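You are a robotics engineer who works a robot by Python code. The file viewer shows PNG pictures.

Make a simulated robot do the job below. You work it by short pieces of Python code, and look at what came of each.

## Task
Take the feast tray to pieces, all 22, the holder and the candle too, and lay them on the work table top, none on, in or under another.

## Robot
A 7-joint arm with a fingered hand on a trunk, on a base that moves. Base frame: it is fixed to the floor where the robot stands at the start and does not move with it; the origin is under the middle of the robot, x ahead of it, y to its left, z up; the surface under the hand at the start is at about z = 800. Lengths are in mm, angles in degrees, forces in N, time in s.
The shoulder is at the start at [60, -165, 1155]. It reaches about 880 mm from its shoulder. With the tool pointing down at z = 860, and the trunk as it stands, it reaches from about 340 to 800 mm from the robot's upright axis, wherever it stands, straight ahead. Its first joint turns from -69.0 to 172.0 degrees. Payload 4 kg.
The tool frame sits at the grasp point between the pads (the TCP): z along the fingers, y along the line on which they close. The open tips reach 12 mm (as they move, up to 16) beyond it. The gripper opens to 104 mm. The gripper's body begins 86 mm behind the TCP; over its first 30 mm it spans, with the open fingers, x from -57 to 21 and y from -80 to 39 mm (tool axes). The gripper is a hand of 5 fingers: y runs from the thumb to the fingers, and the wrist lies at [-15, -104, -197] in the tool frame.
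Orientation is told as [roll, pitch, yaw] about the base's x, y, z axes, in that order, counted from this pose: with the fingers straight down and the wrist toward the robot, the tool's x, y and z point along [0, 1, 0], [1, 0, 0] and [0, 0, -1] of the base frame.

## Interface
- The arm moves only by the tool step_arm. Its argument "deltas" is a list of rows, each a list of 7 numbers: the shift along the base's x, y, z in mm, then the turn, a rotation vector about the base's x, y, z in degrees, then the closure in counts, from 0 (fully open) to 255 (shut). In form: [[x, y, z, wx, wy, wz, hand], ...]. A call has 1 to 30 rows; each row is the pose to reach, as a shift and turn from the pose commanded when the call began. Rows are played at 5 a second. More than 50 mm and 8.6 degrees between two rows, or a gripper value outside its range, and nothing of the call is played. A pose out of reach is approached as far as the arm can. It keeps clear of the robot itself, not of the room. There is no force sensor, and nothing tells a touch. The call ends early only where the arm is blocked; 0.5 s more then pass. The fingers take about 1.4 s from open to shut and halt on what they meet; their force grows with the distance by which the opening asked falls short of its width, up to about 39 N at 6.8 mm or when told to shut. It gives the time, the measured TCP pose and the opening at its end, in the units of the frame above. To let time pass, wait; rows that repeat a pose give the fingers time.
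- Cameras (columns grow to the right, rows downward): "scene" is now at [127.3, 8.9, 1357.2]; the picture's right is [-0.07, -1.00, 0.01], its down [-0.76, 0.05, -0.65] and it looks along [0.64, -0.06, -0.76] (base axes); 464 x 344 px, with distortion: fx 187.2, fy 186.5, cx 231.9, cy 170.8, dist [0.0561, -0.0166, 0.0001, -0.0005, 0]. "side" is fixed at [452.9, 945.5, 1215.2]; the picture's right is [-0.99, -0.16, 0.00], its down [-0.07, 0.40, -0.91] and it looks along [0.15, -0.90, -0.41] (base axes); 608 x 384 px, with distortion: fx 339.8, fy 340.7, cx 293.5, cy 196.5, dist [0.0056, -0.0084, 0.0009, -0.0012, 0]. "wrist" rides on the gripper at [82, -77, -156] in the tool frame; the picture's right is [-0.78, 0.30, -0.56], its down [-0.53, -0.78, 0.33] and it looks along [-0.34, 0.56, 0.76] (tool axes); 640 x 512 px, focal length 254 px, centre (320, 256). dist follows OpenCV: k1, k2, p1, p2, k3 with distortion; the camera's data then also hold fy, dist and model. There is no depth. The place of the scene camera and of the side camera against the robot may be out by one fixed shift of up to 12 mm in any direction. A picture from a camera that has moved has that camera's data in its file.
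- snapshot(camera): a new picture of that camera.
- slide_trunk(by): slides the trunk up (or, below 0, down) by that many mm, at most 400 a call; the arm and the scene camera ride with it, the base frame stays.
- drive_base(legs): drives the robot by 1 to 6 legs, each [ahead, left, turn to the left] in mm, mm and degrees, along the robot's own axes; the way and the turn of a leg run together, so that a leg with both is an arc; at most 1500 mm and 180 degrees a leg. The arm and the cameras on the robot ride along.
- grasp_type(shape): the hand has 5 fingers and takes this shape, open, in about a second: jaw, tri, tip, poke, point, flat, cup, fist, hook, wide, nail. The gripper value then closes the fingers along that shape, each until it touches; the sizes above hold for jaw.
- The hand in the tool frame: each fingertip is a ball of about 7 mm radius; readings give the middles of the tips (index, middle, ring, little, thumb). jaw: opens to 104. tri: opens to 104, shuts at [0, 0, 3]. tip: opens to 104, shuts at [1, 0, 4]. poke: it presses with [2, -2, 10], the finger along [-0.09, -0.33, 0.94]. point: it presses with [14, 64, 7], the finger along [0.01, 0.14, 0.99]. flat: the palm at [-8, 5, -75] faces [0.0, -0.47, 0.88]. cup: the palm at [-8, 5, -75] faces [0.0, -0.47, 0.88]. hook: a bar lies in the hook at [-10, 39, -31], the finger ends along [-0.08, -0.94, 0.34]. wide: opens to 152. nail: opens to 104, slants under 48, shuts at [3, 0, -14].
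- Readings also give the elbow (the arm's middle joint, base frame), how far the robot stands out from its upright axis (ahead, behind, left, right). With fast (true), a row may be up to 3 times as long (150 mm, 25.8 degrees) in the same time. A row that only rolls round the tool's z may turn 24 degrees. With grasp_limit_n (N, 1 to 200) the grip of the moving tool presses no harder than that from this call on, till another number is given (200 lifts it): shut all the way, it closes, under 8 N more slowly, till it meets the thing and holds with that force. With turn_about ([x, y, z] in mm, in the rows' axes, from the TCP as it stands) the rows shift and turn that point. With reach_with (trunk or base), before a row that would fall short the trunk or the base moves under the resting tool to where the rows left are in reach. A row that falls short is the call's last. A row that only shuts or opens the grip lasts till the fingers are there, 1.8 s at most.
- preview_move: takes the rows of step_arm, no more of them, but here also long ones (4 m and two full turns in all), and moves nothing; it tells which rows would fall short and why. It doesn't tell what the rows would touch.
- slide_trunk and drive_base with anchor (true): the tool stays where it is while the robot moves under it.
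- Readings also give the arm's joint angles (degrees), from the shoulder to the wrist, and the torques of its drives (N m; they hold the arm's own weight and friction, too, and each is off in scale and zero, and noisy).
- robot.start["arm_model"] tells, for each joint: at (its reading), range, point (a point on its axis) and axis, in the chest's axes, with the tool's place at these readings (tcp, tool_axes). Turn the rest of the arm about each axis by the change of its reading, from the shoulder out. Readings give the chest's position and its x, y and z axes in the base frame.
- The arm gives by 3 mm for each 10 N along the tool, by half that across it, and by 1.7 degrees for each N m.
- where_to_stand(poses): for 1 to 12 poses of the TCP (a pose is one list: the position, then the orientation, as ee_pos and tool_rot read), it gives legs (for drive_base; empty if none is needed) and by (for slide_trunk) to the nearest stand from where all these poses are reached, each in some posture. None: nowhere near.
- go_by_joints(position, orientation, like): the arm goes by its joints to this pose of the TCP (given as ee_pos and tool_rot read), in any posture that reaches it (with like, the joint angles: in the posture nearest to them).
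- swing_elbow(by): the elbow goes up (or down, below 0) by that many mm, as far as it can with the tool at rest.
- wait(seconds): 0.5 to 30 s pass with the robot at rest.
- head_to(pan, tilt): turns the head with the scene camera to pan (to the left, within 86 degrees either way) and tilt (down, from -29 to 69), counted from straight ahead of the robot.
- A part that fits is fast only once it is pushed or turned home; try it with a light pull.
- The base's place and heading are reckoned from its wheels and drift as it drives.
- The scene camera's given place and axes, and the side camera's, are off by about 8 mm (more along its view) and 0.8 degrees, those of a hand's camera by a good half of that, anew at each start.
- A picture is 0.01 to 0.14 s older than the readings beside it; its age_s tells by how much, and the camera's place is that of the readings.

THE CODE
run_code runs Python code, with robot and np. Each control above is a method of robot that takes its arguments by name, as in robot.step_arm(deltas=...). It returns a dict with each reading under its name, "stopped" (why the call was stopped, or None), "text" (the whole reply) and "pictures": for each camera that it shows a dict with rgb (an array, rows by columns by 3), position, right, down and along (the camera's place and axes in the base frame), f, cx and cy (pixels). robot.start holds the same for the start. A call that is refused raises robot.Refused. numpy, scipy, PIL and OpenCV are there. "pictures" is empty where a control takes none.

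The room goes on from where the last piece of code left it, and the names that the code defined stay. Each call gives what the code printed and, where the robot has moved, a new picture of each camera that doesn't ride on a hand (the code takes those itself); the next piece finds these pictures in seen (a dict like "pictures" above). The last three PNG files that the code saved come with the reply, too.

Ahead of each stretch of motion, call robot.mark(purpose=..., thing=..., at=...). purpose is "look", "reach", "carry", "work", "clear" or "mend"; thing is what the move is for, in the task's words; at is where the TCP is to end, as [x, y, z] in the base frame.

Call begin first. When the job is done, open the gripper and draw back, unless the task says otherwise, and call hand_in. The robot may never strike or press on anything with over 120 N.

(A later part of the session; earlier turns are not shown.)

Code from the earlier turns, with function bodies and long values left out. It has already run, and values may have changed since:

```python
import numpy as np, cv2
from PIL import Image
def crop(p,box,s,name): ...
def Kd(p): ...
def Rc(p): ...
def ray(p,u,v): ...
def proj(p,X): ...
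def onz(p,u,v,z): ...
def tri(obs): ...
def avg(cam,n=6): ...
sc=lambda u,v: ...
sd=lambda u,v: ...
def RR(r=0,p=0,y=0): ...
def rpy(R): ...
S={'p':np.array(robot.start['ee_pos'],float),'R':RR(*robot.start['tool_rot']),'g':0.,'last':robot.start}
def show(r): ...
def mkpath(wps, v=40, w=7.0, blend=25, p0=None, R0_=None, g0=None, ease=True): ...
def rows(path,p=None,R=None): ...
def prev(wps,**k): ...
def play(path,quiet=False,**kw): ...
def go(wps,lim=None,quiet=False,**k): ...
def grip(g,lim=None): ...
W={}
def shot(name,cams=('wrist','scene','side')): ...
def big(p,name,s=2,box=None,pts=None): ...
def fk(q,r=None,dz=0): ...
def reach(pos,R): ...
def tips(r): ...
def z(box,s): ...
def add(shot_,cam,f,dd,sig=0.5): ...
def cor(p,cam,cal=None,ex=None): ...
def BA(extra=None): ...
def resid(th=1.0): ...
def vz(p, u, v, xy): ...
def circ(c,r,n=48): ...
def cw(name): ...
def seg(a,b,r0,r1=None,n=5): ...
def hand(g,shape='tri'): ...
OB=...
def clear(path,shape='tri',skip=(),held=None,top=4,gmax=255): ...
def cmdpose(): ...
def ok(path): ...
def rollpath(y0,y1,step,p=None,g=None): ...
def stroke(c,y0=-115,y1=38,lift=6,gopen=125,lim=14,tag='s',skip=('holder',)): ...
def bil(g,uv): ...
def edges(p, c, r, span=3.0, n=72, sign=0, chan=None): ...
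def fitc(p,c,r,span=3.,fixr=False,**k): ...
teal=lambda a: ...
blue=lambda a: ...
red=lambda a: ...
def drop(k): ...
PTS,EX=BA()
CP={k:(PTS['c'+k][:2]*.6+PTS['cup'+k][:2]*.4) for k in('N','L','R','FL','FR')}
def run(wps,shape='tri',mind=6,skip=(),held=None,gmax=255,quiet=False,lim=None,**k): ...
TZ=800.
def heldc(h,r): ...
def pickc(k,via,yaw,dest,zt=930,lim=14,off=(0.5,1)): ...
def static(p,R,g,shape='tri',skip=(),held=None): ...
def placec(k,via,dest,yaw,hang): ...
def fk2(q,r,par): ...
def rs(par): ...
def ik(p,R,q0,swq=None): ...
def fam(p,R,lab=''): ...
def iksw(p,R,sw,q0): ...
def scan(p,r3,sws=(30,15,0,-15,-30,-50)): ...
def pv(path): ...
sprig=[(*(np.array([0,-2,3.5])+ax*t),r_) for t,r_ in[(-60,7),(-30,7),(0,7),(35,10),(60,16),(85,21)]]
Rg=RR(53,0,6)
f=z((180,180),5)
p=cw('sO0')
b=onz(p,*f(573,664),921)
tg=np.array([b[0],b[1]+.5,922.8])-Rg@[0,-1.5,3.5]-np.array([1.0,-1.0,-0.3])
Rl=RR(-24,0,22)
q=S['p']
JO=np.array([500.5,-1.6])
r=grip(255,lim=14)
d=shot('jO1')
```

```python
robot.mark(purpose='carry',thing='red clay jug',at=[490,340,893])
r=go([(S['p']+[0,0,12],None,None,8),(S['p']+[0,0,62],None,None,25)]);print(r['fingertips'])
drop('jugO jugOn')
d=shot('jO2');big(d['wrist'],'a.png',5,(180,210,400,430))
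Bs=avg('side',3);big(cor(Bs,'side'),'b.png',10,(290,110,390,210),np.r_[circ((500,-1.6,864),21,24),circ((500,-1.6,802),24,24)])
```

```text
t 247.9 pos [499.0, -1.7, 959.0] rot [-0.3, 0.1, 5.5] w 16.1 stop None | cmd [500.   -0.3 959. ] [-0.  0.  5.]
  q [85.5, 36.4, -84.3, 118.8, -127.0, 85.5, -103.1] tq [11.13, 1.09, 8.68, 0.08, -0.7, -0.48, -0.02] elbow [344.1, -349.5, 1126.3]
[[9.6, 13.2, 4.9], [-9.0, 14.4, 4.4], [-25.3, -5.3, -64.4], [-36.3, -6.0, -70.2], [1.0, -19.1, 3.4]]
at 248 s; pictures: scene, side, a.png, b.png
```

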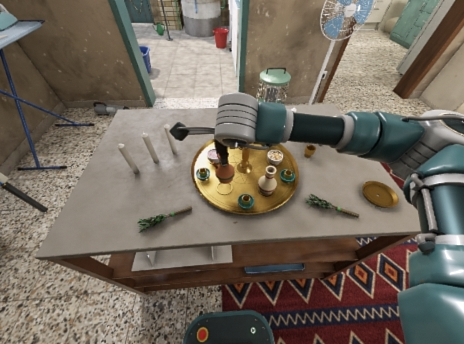

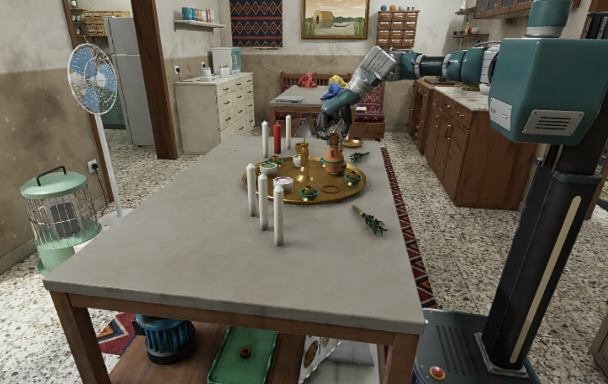

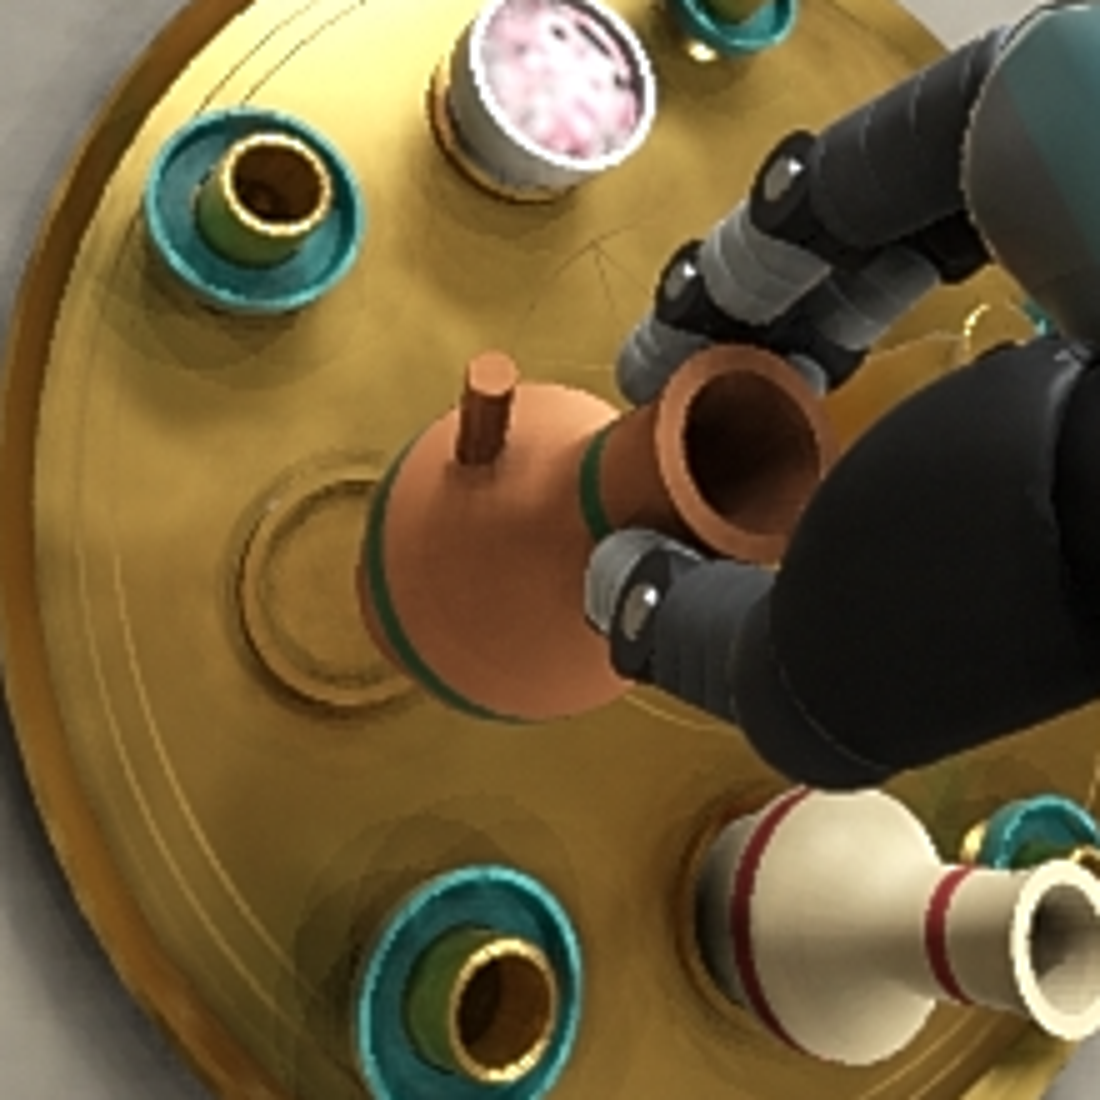

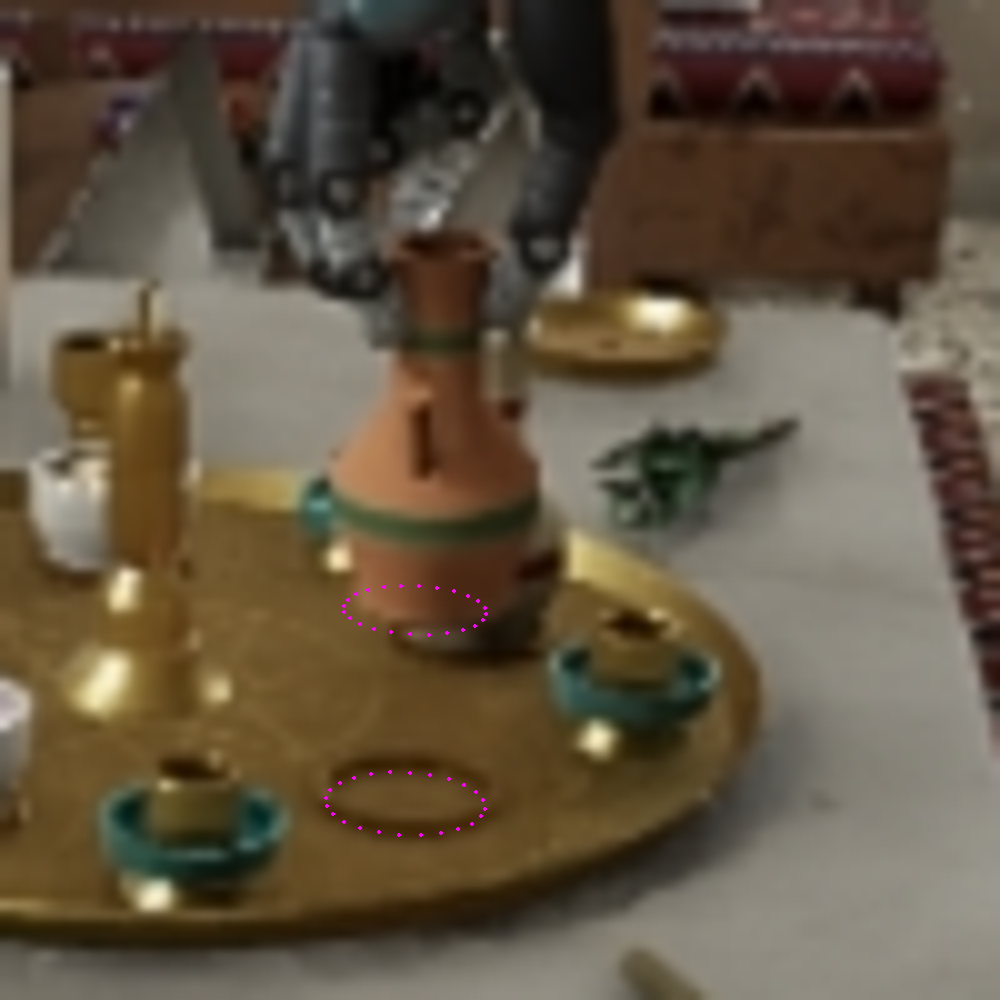

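```python
jug=[(0,-3,64,31),(0,-2,45,26),(0,-4,75,22),(38,0,35,6)]
r=run([((490,150,965),RR(0,-2,16),None),((488,330,940),RR(0,-3,30),None),((488,340,912),None,None),((488,340,892.5),None,None,8)],held=jug,gmax=205)
robot.mark(purpose='clear',thing='red clay jug',at=[488,340,945])
q=S['p'];r=play([(q,S['R'],180),(q,S['R'],125)])
d=shot('jO3');big(d['wrist'],'a.png',5,(180,210,400,430))
OB['jugO']=(487,338,TZ,862,33);OB['jugOn']=(487,338,862,910,15.5);OB['spout']=(474,372,830,868,8)
```

```text
clear [('tray', (46.2, 0, [0.0, -4.0, 75.0])), ('postL', (46.9, 2, [0.0, -3.0, 64.0])), ('cN', (48.1, 12, [-41.0, 21.0, -58.0]))]
t 250.8 pos [489.2, 338.6, 894.1] rot [-0.1, -3.2, 29.9] w 15.3 stop None | cmd [488.  340.  892.5] [ 0. -3. 30.]
  q [81.1, -13.9, -91.9, 74.9, -134.5, 68.6, -112.9] tq [10.47, -2.27, 6.38, 0.44, -0.24, -0.46, 0.01] elbow [382.7, -63.6, 1097.2]
t 252.7 pos [488.2, 339.2, 892.2] rot [-0.2, -3.1, 29.9] w 52.3 stop None | cmd [488.  340.  892.5] [ 0. -3. 30.]
  q [81.1, -13.9, -92.0, 74.9, -134.5, 68.5, -112.9] tq [11.48, -1.06, 7.75, 0.57, -0.55, -0.46, 0.02] elbow [382.7, -63.6, 1097.2]
at 253 s; pictures: scene, side, a.png
```

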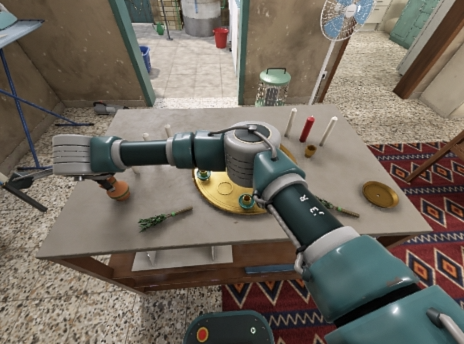

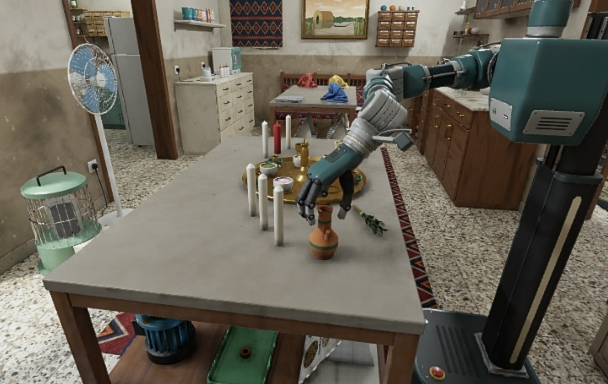

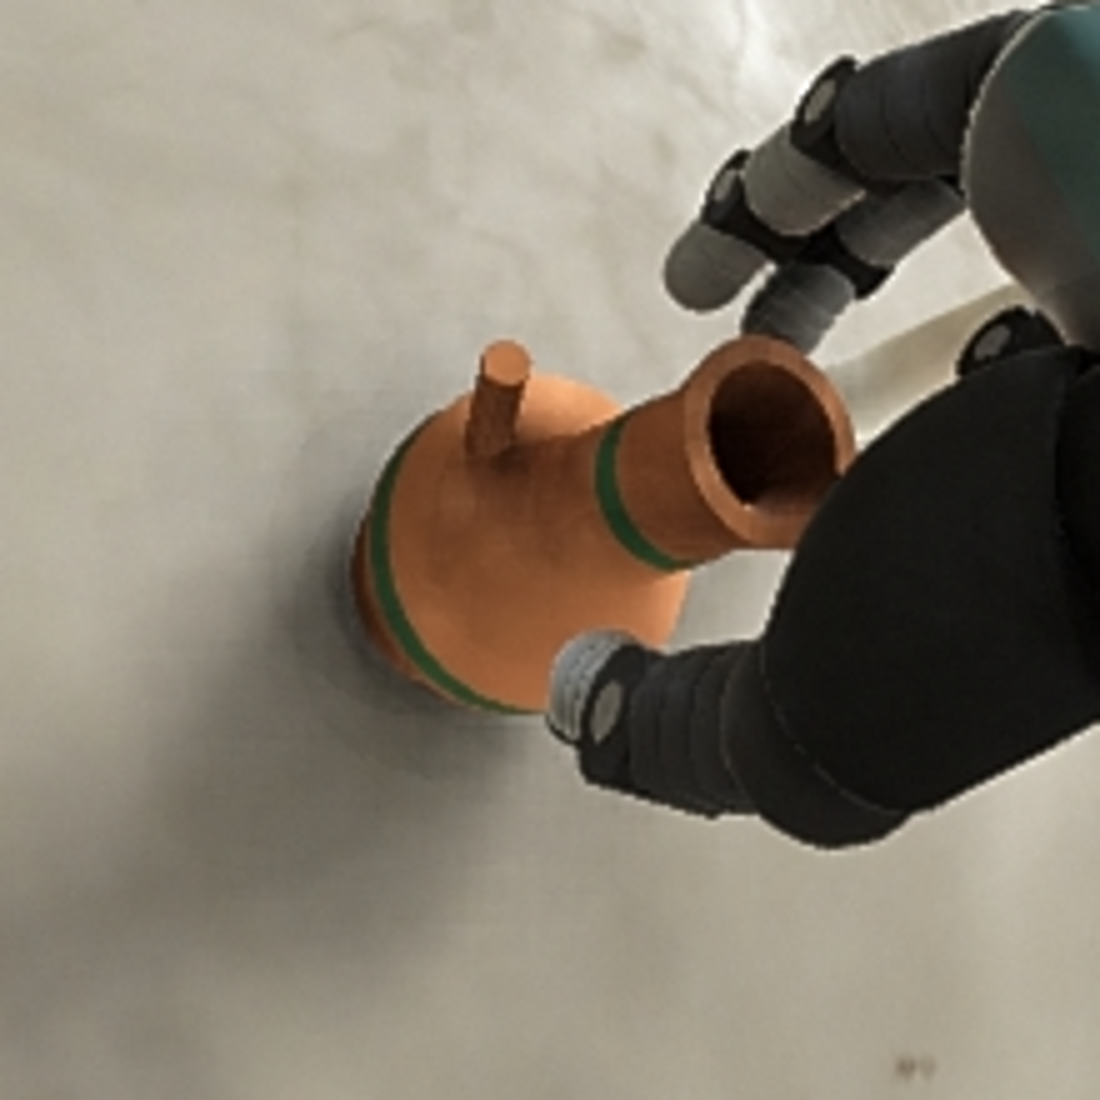

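```python
BP={k:PTS['bowl'+k][:2].copy() for k in 'PGN'}
for k,c in BP.items(): OB['bowl'+k]=(*c,TZ,839,29.5)
def pickb(k,nm,via,yaw,dest,off=(-.3,1.2)):
    c=BP[k]+off
    robot.mark(purpose='reach',thing=nm,at=[*c,831.5])
    r=run(via+[((*c,885),RR(0,0,yaw),55),((*c,862),None,None),((*c,831.5),None,None,20)],mind=3)
    r=grip(255,lim=12);shot('b'+k+'1',('wrist',))
    assert 45<r['width']<62
    robot.mark(purpose='carry',thing=nm,at=[*dest,829])
    r=go([(S['p']+[0,0,10],None,None,8),(S['p']+[0,0,55],None,None,25)]);print(r['fingertips']);drop('bowl'+k)
    d=shot('b'+k+'2');im=Image.new('RGB',(1500,750))
    im.paste(big(W['b'+k+'1']['wrist'],None,5,(230,220,380,370)),(0,0));im.paste(big(d['wrist'],None,5,(230,220,380,370)),(750,0));im.save('a.png')
    q=cor(avg('side',3),'side');u,v=proj(q,S['p'])[0]
    big(q,'b.png',10,(u-40,v-35,u+40,v+45),np.r_[circ((*BP[k],838+55),29.3,24),circ((*BP[k],803+55),20,24)])
pickb('P','bowl of pink sweets',[((488,340,950),None,None,25),((560,150,950),RR(0,0,22),70)],18,(560,185))
```

```text
clear [('tray', (4.5, 14, [8.0, 48.0, 4.0])), ('jugOn', (8.0, 1, [0.0, -34.0, 3.0])), ('bowlP', (10.2, 13, [0.0, -48.0, 3.0]))]
t 256.1 pos [640.5, 29.6, 831.0] rot [0.0, 0.0, 18.2] w 82.1 stop None | cmd [639.5  31.  831.5] [ 0.  0. 18.]
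  q [76.8, 24.3, -90.0, 81.6, -128.0, 55.7, -130.3] tq [13.51, -0.34, 8.24, 0.56, -0.38, -0.58, 0.09] elbow [370.6, -287.1, 1064.2]
t 257.9 pos [640.3, 30.1, 831.3] rot [0.0, 0.0, 18.2] w 53.6 stop None | cmd [639.5  31.  831.5] [ 0.  0. 18.]
  q [76.8, 24.3, -90.0, 81.6, -128.0, 55.8, -130.3] tq [13.29, 0.66, 8.09, 0.62, -0.36, -0.63, 0.07] elbow [370.6, -287.1, 1064.2]
  tips [[8.8, 32.8, 4.1], [-9.0, 32.0, 4.1], [-25.6, -6.7, -55.8], [-37.0, -8.0, -61.7], [-0.4, -36.8, 2.5]]
t 259.4 pos [640.1, 31.5, 887.7] rot [0.0, 0.0, 18.2] w 49.9 stop None | cmd [639.5  31.  886.5] [ 0.  0. 18.]
  q [81.5, 25.2, -87.9, 84.2, -123.4, 60.5, -131.9] tq [13.5, -0.43, 8.9, 0.32, -0.39, -0.72, 0.04] elbow [371.8, -293.0, 1096.1]
[[8.8, 32.8, 4.1], [-7.6, 31.2, 4.5], [-25.2, -5.6, -65.2], [-37.0, -6.2, -69.4], [-0.1, -34.8, 3.3]]
at 259 s; pictures: scene, side, a.png, b.png
```

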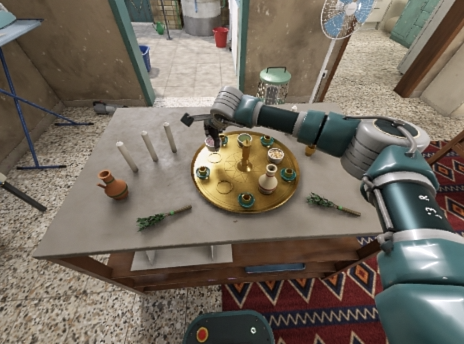

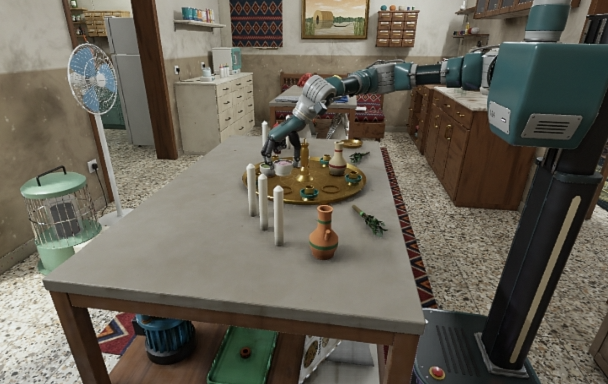

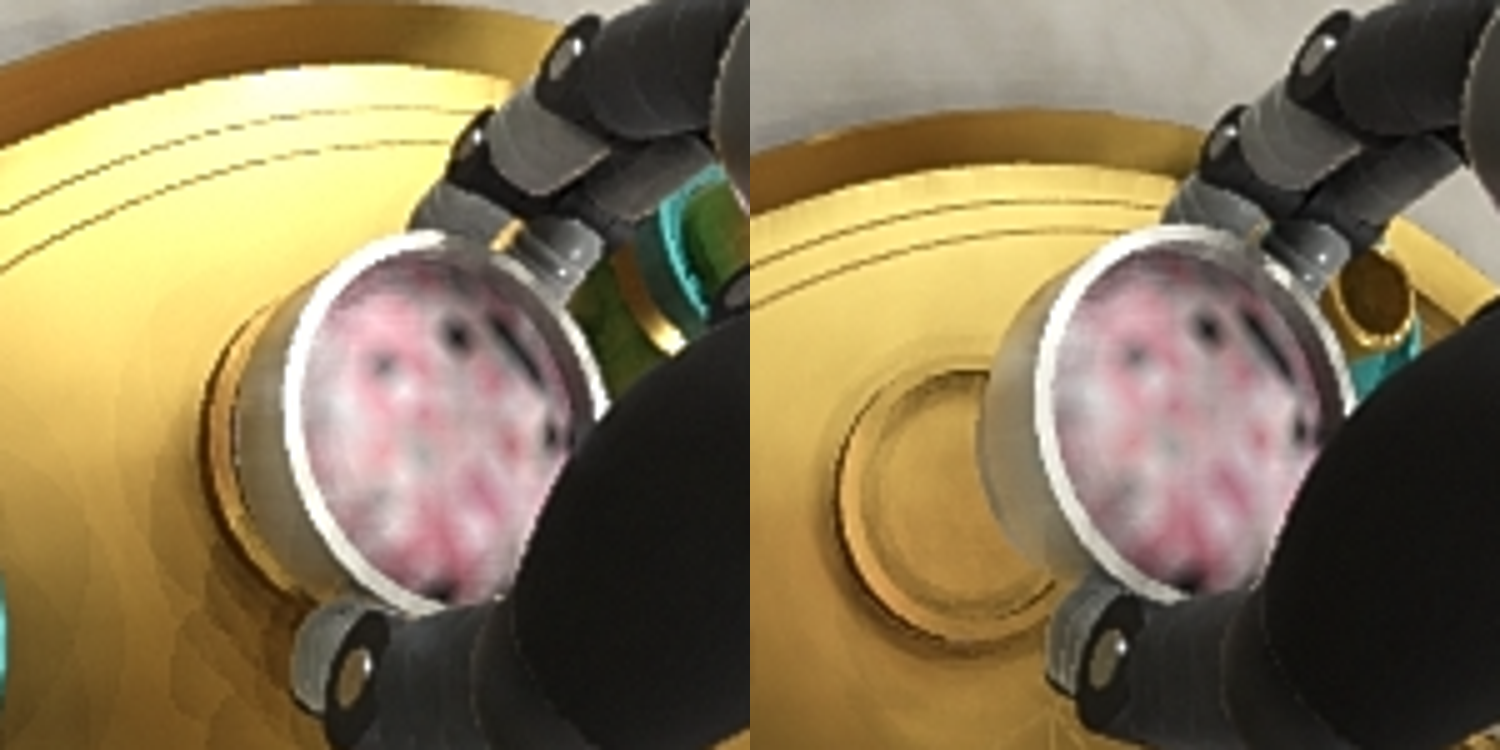

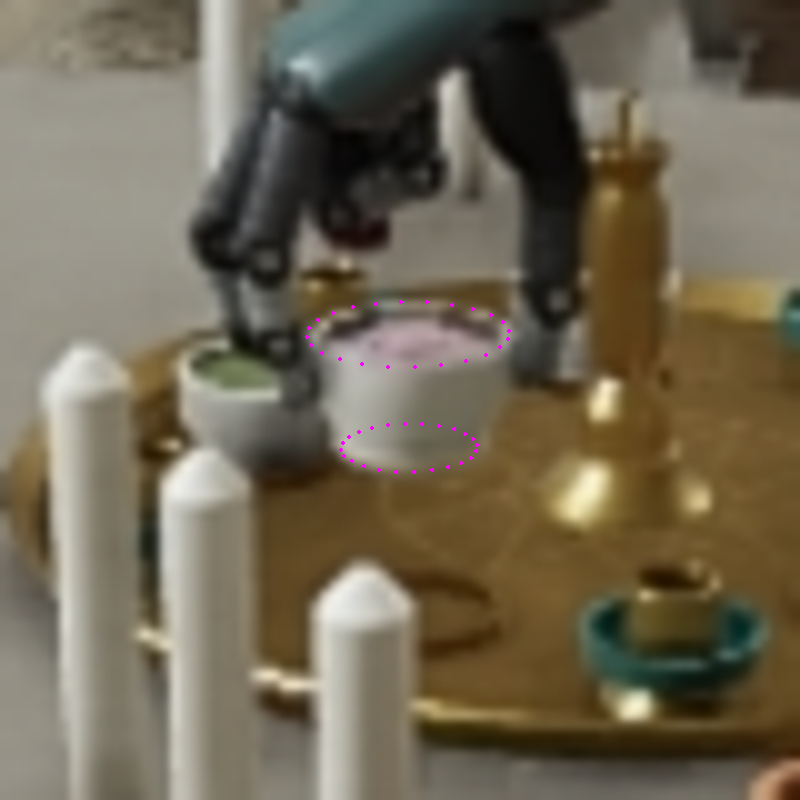

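```python
bowl=[(0,-1.5,6,22)]+[(22*np.cos(a),-1.5+22*np.sin(a),0,8) for a in np.linspace(0,2*np.pi,8,endpoint=False)]
def placeb(k,nm,via,dest,yaw,zt=827):
    print(static((*dest,zt),RR(0,0,yaw),60,skip=('table',)))
    r=run(via+[((*dest,zt+22),RR(0,0,yaw),None),((*dest,zt),None,None,8)],held=bowl,gmax=125)
    robot.mark(purpose='clear',thing=nm,at=[*dest,880])
    q=S['p'];r=play([(q,S['R'],65)],quiet=True)
    d=shot('b'+k+'3');big(d['wrist'],'c.png',2);OB['bowl'+k]=(*dest,TZ,837,29.5)
    print(fitc(cw('b'+k+'3'),(*dest,835),29.3,4,sign=-1,chan=blue))
placeb('P','bowl of pink sweets',[((572,170,888),RR(0,0,15),None)],(562,186),15)
```

```text
clear [('cL', (36.1, 0, [10.0, 49.0, -46.0])), ('cFL', (47.8, 0, [-7.0, 57.0, -46.0]))]
clear [('table', (16.0, 8, [8.0, 34.0, 4.0])), ('postL', (38.7, 2, [0.0, -2.0, 6.0])), ('cupL', (40.2, 2, [0.0, -2.0, 6.0]))]
t 261.5 pos [562.5, 186.3, 828.6] rot [-0.1, 0.0, 15.3] w 49.9 stop None | cmd [562. 186. 827.] [ 0.  0. 15.]
  q [77.2, 5.0, -93.9, 82.4, -136.8, 68.4, -107.7] tq [11.78, -0.56, 7.45, 1.1, -0.45, -0.42, 0.04] elbow [392.5, -176.4, 1062.0]
(array([559.8, 186.2, 835. ]), np.float64(28.481401415376133), 43)
at 263 s; pictures: scene, side, c.png
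```

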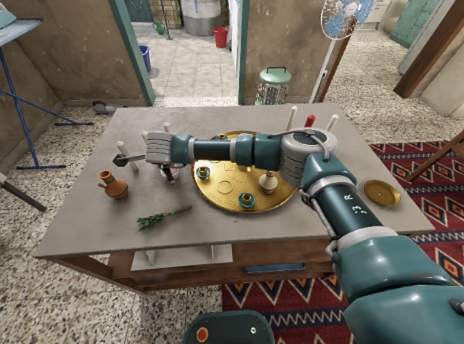

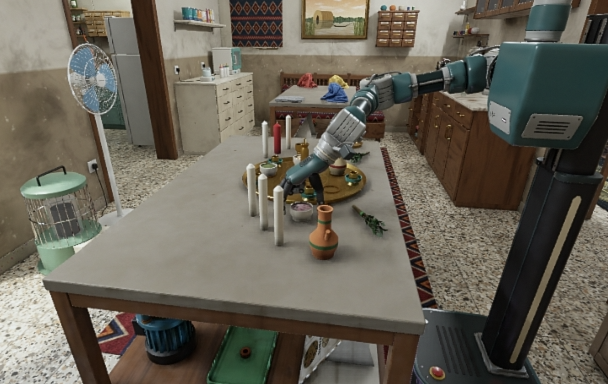

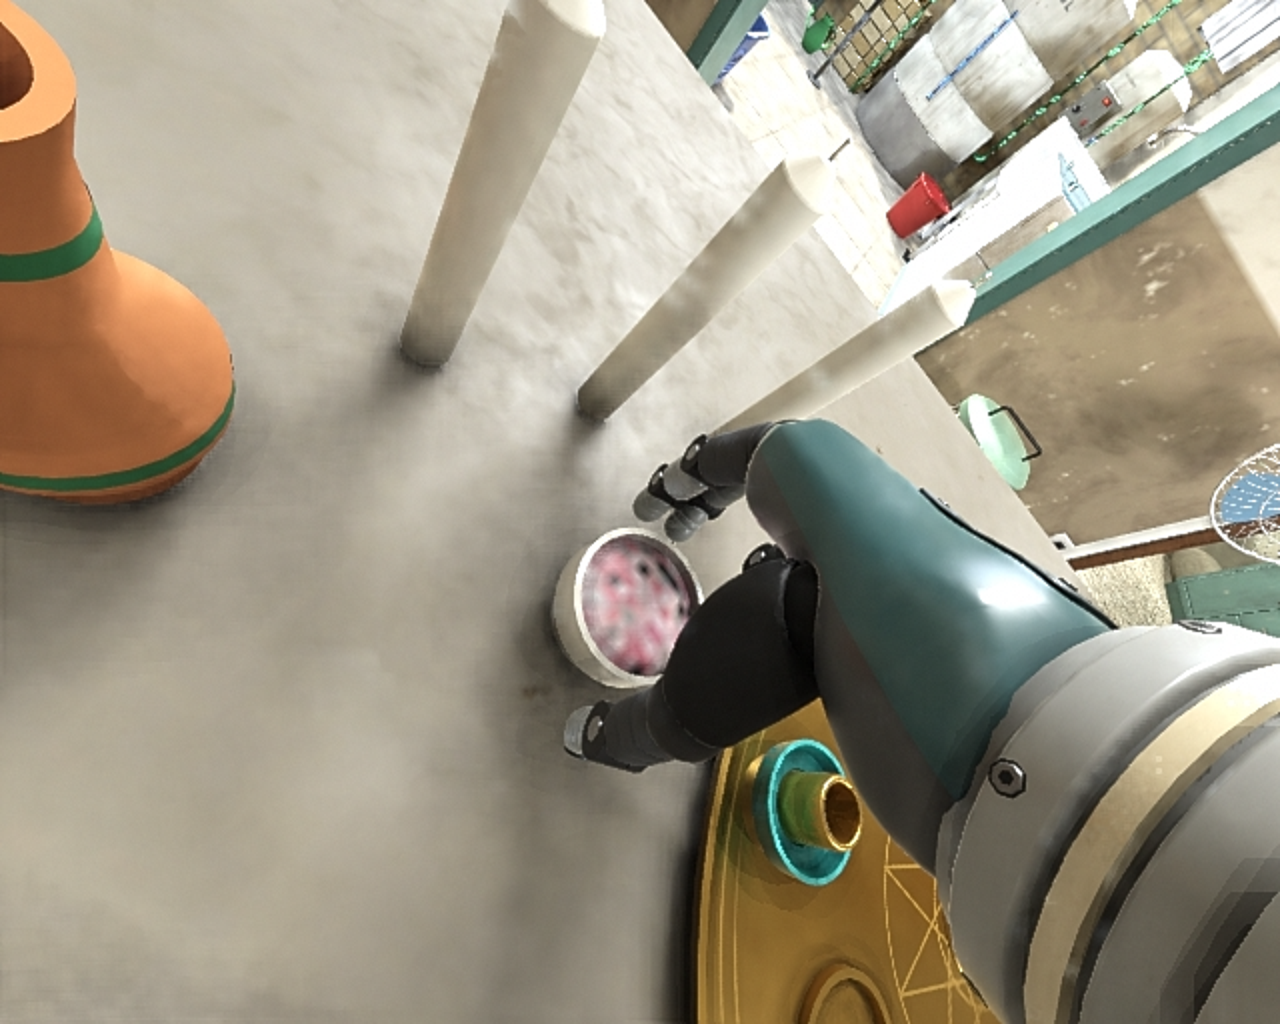

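```python
f=z((0,0),2)
# tray rim: outer silhouette points in several wrist views
RIM={'hold4':[(400,360),(250,388),(130,465),(50,560),(520,378),(600,415)],'hold6':[(400,360),(250,392),(130,470),(50,568),(520,380),(744,740),(700,900),(620,1005)],
'R0':[(50,86),(200,100),(520,282),(600,372),(636,490),(600,680),(450,808),(250,882),(50,910)],'hold0':[(400,394),(280,412),(120,548),(32,750),(60,900),(702,770),(660,895)]}
for n,L in RIM.items():
    out=[]
    for zz in (808,812,816,820):
        p=cw(n);c,rr,m=fitc(p,(591,-82,zz),197-(zz-815)*.6,6,n=240,sign=1,chan=blue);out.append(f'{zz}: {c[:2]} r={rr:.1f} n={m}')
    print(n,' | '.join(out))
cN=PTS['cupN'][:2];cL=PTS['cupL'][:2]
big(cw('sO4'),'a.png',10,(360,400,450,500),np.r_[circ((*cN,824),26.3,36),circ((*cN,815),23,36),circ((591,-82,815),197,600)])
big(cw('bP3'),'b.png',10,(340,350,450,460),np.r_[circ((*cL,824),26.3,36),circ((*cL,815),23,36),circ((591,-82,815),197,600)])
big(cw('sW4'),'c.png',6,(140,0,310,130),np.r_[circ((*PTS['cupR'][:2],824),26.3,36),circ((*PTS['cupR'][:2],815),23,36),circ((591,-82,815),197,600)])
```

```text
hold4 808: [591.1 -84.7] r=203.3 n=88 | 812: [592.4 -84.1] r=200.7 n=90 | 816: [593.8 -83.4] r=198.1 n=89 | 820: [595.1 -82.9] r=195.5 n=90
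hold6 808: [593.7 -83.1] r=202.7 n=81 | 812: [592.3 -82.9] r=200.1 n=86 | 816: [590.8 -82.7] r=197.5 n=91 | 820: [589.4 -82.4] r=194.9 n=92
R0 808: [594.7 -81. ] r=203.5 n=100 | 812: [592.7 -81.8] r=200.6 n=96 | 816: [590.9 -82.8] r=197.7 n=100 | 820: [588.9 -83.6] r=194.8 n=96
hold0 808: [593.2 -82.6] r=202.3 n=98 | 812: [592.4 -81.6] r=200.0 n=100 | 816: [591.4 -80.7] r=197.7 n=99 | 820: [590.5 -79.8] r=195.4 n=105
at 263 s; pictures: a.png, b.png, c.png
```

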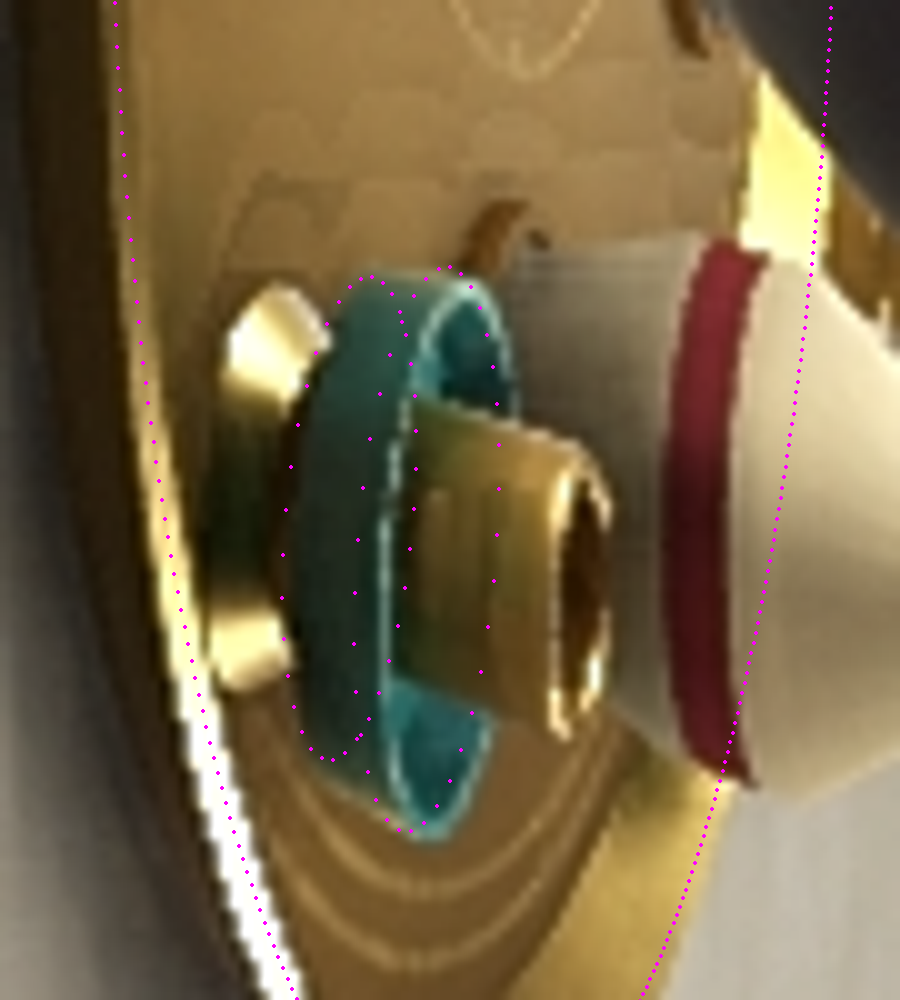

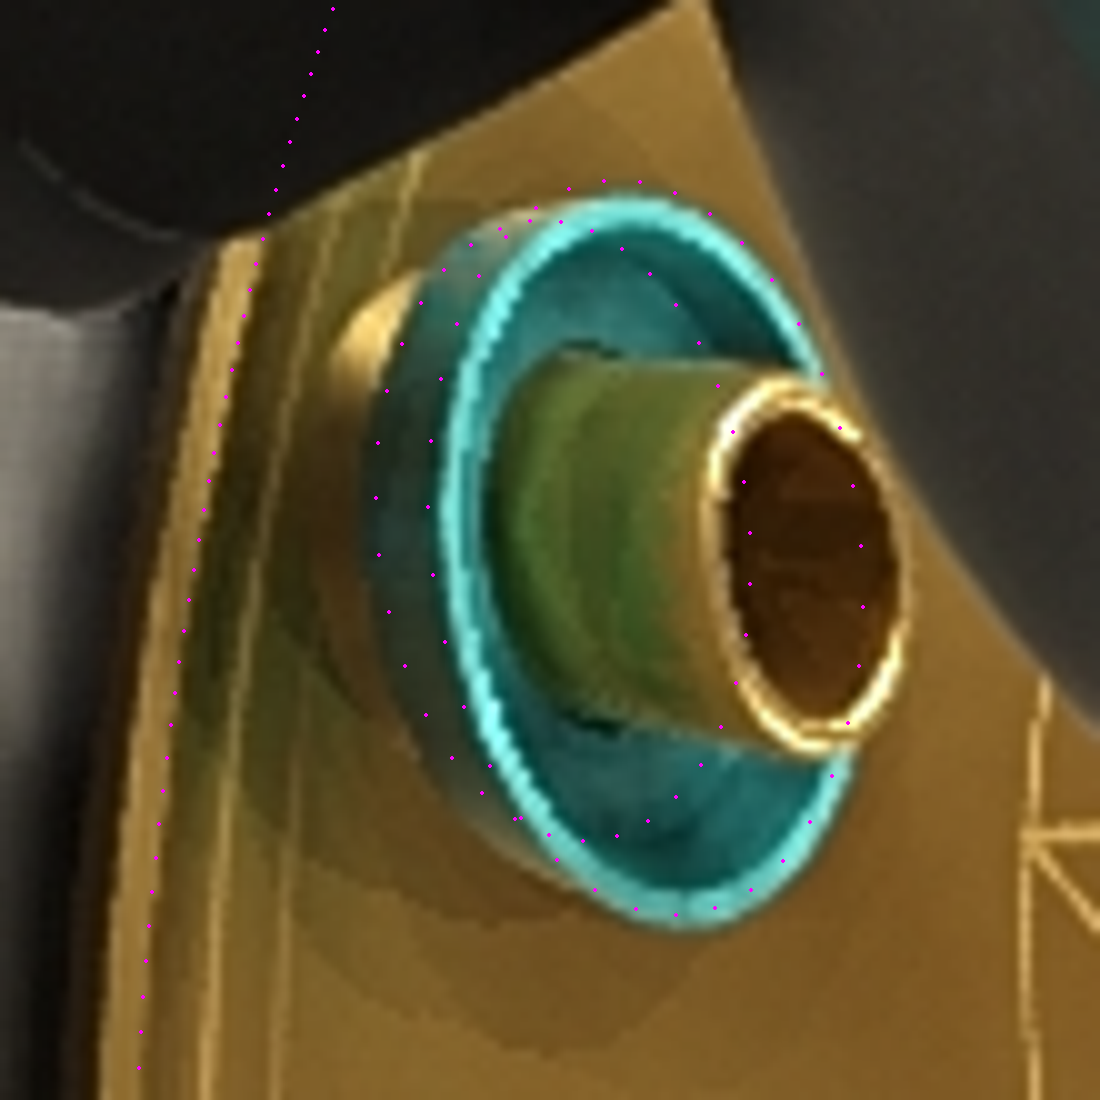

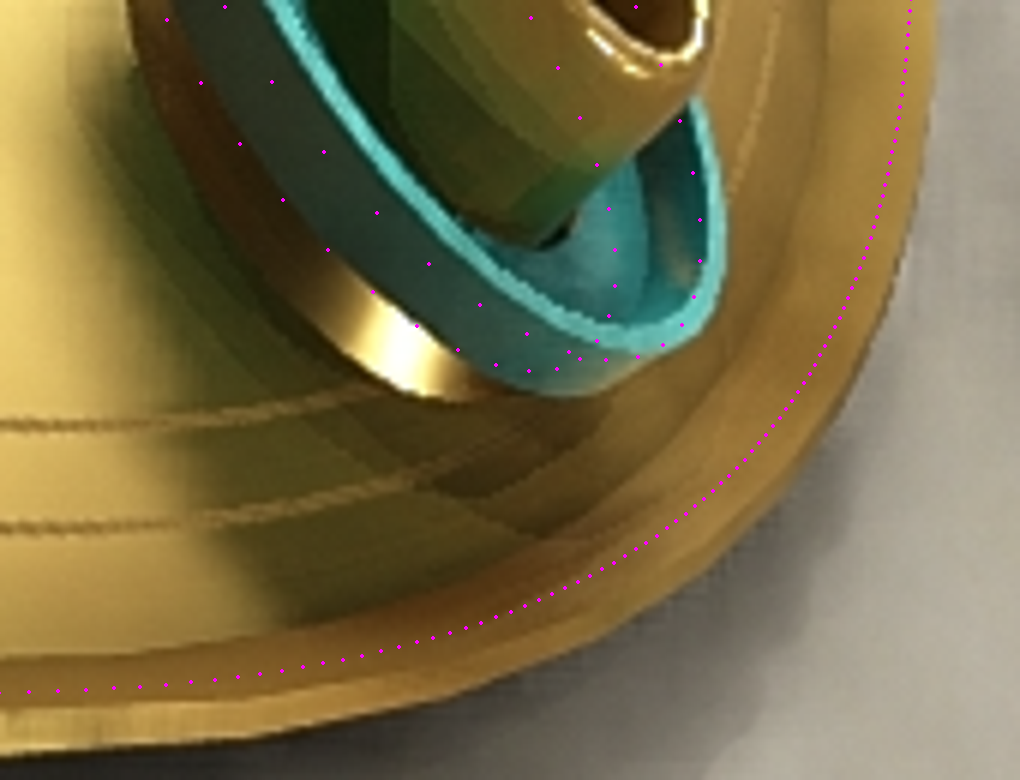

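```python
OB['tray']=(592,-82.5,TZ,803,200)
for i,a in enumerate(np.linspace(0,2*np.pi,0)): pass
_clear=clear
def clear(path,shape='tri',skip=(),held=None,top=4,gmax=255):
    c=_clear(path,shape,skip=skip,held=held,top=top,gmax=gmax);m=1e9
    for p,R,g in path:
        H=hand(min(g,gmax),shape)
        if held is not None: H=np.r_[H,np.array(held,float)]
        X=p+H[:,:3]@R.T;m=min(m,(np.hypot(np.hypot(X[:,0]-592,X[:,1]+82.5)-198.5,np.maximum(X[:,2]-814,0))-2-H[:,3]).min())
    print('   rim',round(m,1));return min(c,m+2)
RP={k:PTS['cup'+k][:2].copy() for k in CP}
for k,c in RP.items(): OB['cup'+k]=(*c,816,826.5,26.4);OB['post'+k]=(*c,TZ,839,13)
RN={'N':'near','L':'left','R':'right','FL':'far left','FR':'far right'}
def pickr(k,via,yaw,dest,off=(-.4,.8),zt=826.2):
    c=RP[k]+off;nm='teal ring, '+RN[k]
    robot.mark(purpose='reach',thing=nm,at=[*c,zt])
    r=run(via+[((*c,875),RR(0,0,yaw),85),((*c,850),None,None),((*c,zt),None,None,16)],mind=2)
    r=grip(255,lim=9);shot('r'+k+'1',('wrist',))
    assert 40<r['width']<56
    robot.mark(purpose='carry',thing=nm,at=[*dest,811])
    r=go([(S['p']+[0,0,26],None,None,11),(S['p']+[0,0,45],None,None,22)]);print(r['fingertips']);drop('cup'+k)
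    d=shot('r'+k+'2');im=Image.new('RGB',(1500,750))
    im.paste(big(W['r'+k+'1']['wrist'],None,5,(230,220,380,370)),(0,0));im.paste(big(d['wrist'],None,5,(230,220,380,370)),(750,0));im.save('a.png')
    q=cor(avg('side',3),'side');u,v=proj(q,S['p'])[0]
    big(q,'b.png',12,(u-30,v-25,u+30,v+35),np.r_[circ((*RP[k],826+45),26.3,24),circ((*RP[k],817+45),24,24)])
pickr('L',[((562,186,880),None,None,25)],13,(535,265))
```

```text
clear [('cupL', (7.5, 8, [0.0, -42.0, 3.0])), ('bowlP', (8.2, 0, [0.0, -46.0, 3.0])), ('tray', (12.2, 8, [8.0, 42.0, 4.0]))]
   rim 18.2
t 265.3 pos [556.0, 70.5, 825.9] rot [-0.1, -0.3, 13.4] w 69.8 stop None | cmd [556.   72.5 826.2] [ 0.  0. 13.]
  q [76.5, 23.3, -94.0, 98.0, -138.6, 67.4, -107.8] tq [12.58, -0.4, 8.31, 0.81, -0.51, -0.41, 0.02] elbow [372.7, -280.3, 1062.6]
t 266.8 pos [556.0, 70.6, 826.4] rot [-0.1, -0.3, 13.5] w 44.9 stop None | cmd [556.   72.5 826.2] [ 0.  0. 13.]
  q [76.5, 23.3, -94.0, 98.0, -138.5, 67.4, -107.9] tq [12.08, 0.17, 8.23, 0.74, -0.52, -0.37, 0.08] elbow [371.6, -281.6, 1065.7]
  tips [[8.9, 29.2, 3.8], [-9.1, 28.9, 4.0], [-25.6, -6.6, -57.0], [-35.8, -8.1, -63.1], [0.4, -31.7, 3.1]]
t 268.2 pos [554.9, 72.4, 870.7] rot [-0.1, -0.3, 13.5] w 44.5 stop None | cmd [556.   72.5 871.2] [ 0.  0. 13.]
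  q [79.9, 23.9, -90.7, 100.2, -134.1, 71.3, -109.9] tq [12.38, 0.08, 8.48, 0.81, -0.42, -0.31, 0.09] elbow [372.3, -282.1, 1082.7]
[[8.9, 29.2, 3.8], [-8.6, 27.9, 3.0], [-25.3, -5.4, -65.1], [-37.2, -5.9, -70.3], [0.0, -30.8, 2.7]]
at 268 s; pictures: scene, side, a.png, b.png
```

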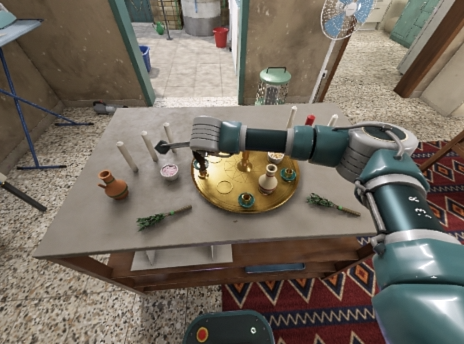

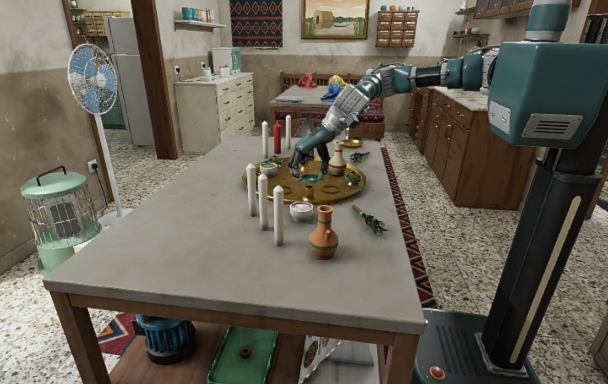

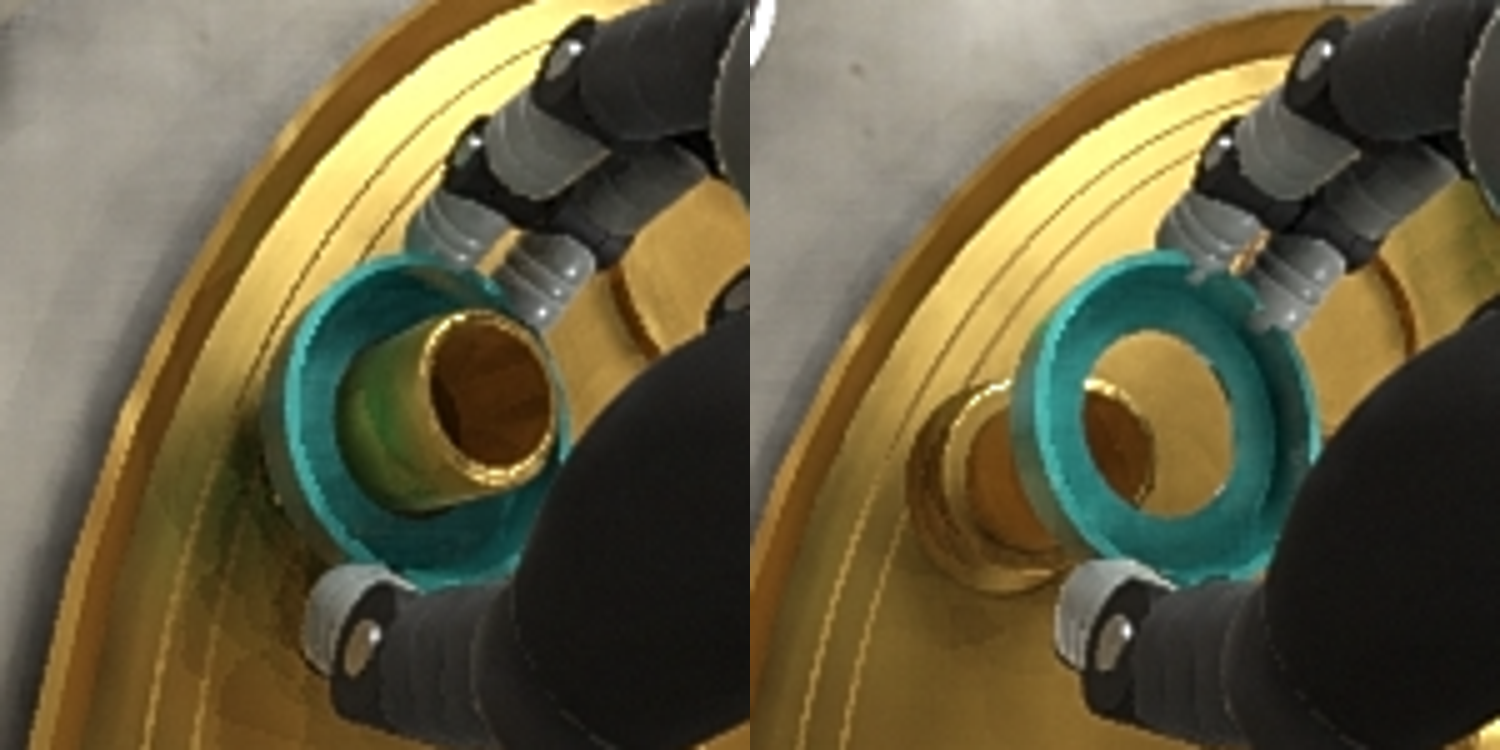

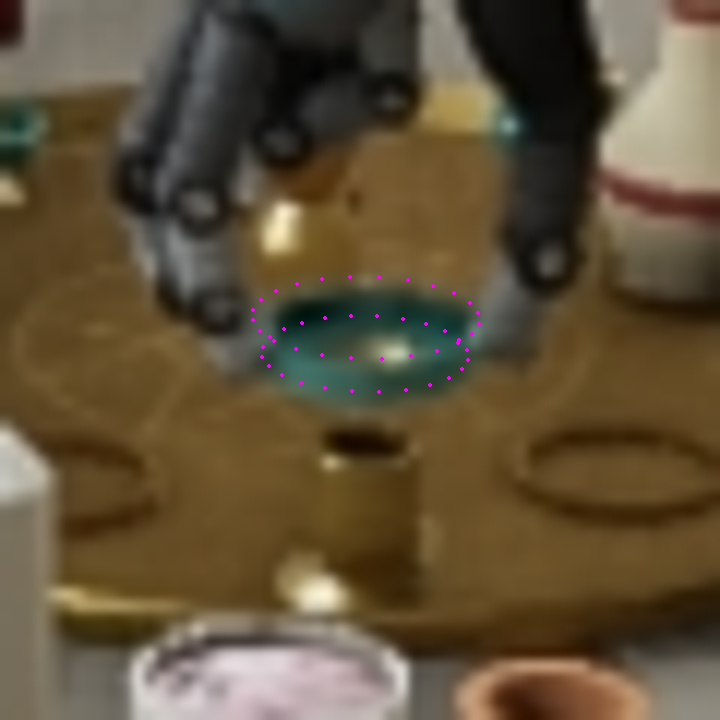

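```python
ring=[(21*np.cos(a),-1+21*np.sin(a),4.5,5.5) for a in np.linspace(0,2*np.pi,10,endpoint=False)]
def placer(k,via,dest,yaw,zt=811):
    nm='teal ring, '+RN[k]
    print(static((*dest,zt),RR(0,0,yaw),90,skip=('table',)))
    r=run(via+[((*dest,zt+22),RR(0,0,yaw),None),((*dest,zt),None,None,8)],held=ring,gmax=140,skip=('table',),mind=4)
    robot.mark(purpose='clear',thing=nm,at=[*dest,870])
    q=S['p'];r=play([(q,S['R'],88)],quiet=True)
    d=shot('r'+k+'3');big(d['wrist'],'c.png',2);OB['ring'+k]=(*dest,TZ,810,26.4)
    print(fitc(cw('r'+k+'3'),(*dest,809),26.3,5,sign=-1,chan=teal))
placer('L',[((540,250,880),RR(0,0,20),None)],(535,268),20)
```

```text
clear [('cN', (7.3, 0, [10.0, 46.0, -46.0])), ('bowlP', (16.9, 0, [-41.0, -1.0, -46.0]))]
   rim 112.0
clear [('cN', (11.7, 7, [10.0, 41.0, -46.0])), ('bowlP', (16.9, 9, [-41.0, -1.0, -46.0])), ('postL', (22.6, 0, [-21.0, -1.0, 4.0]))]
   rim 46.0
t 270.4 pos [535.3, 267.0, 810.7] rot [-0.2, -0.2, 20.4] w 44.5 stop None | cmd [535. 268. 811.] [ 0.  0. 20.]
  q [75.3, -6.8, -95.4, 72.9, -137.7, 66.3, -109.2] tq [11.45, -2.12, 6.87, 0.67, -0.4, -0.39, 0.0] elbow [380.9, -104.6, 1052.2]
(array([537. , 268.4, 809. ]), np.float64(25.992081164281515), 65)
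at 273 s; pictures: scene, side, c.png
```

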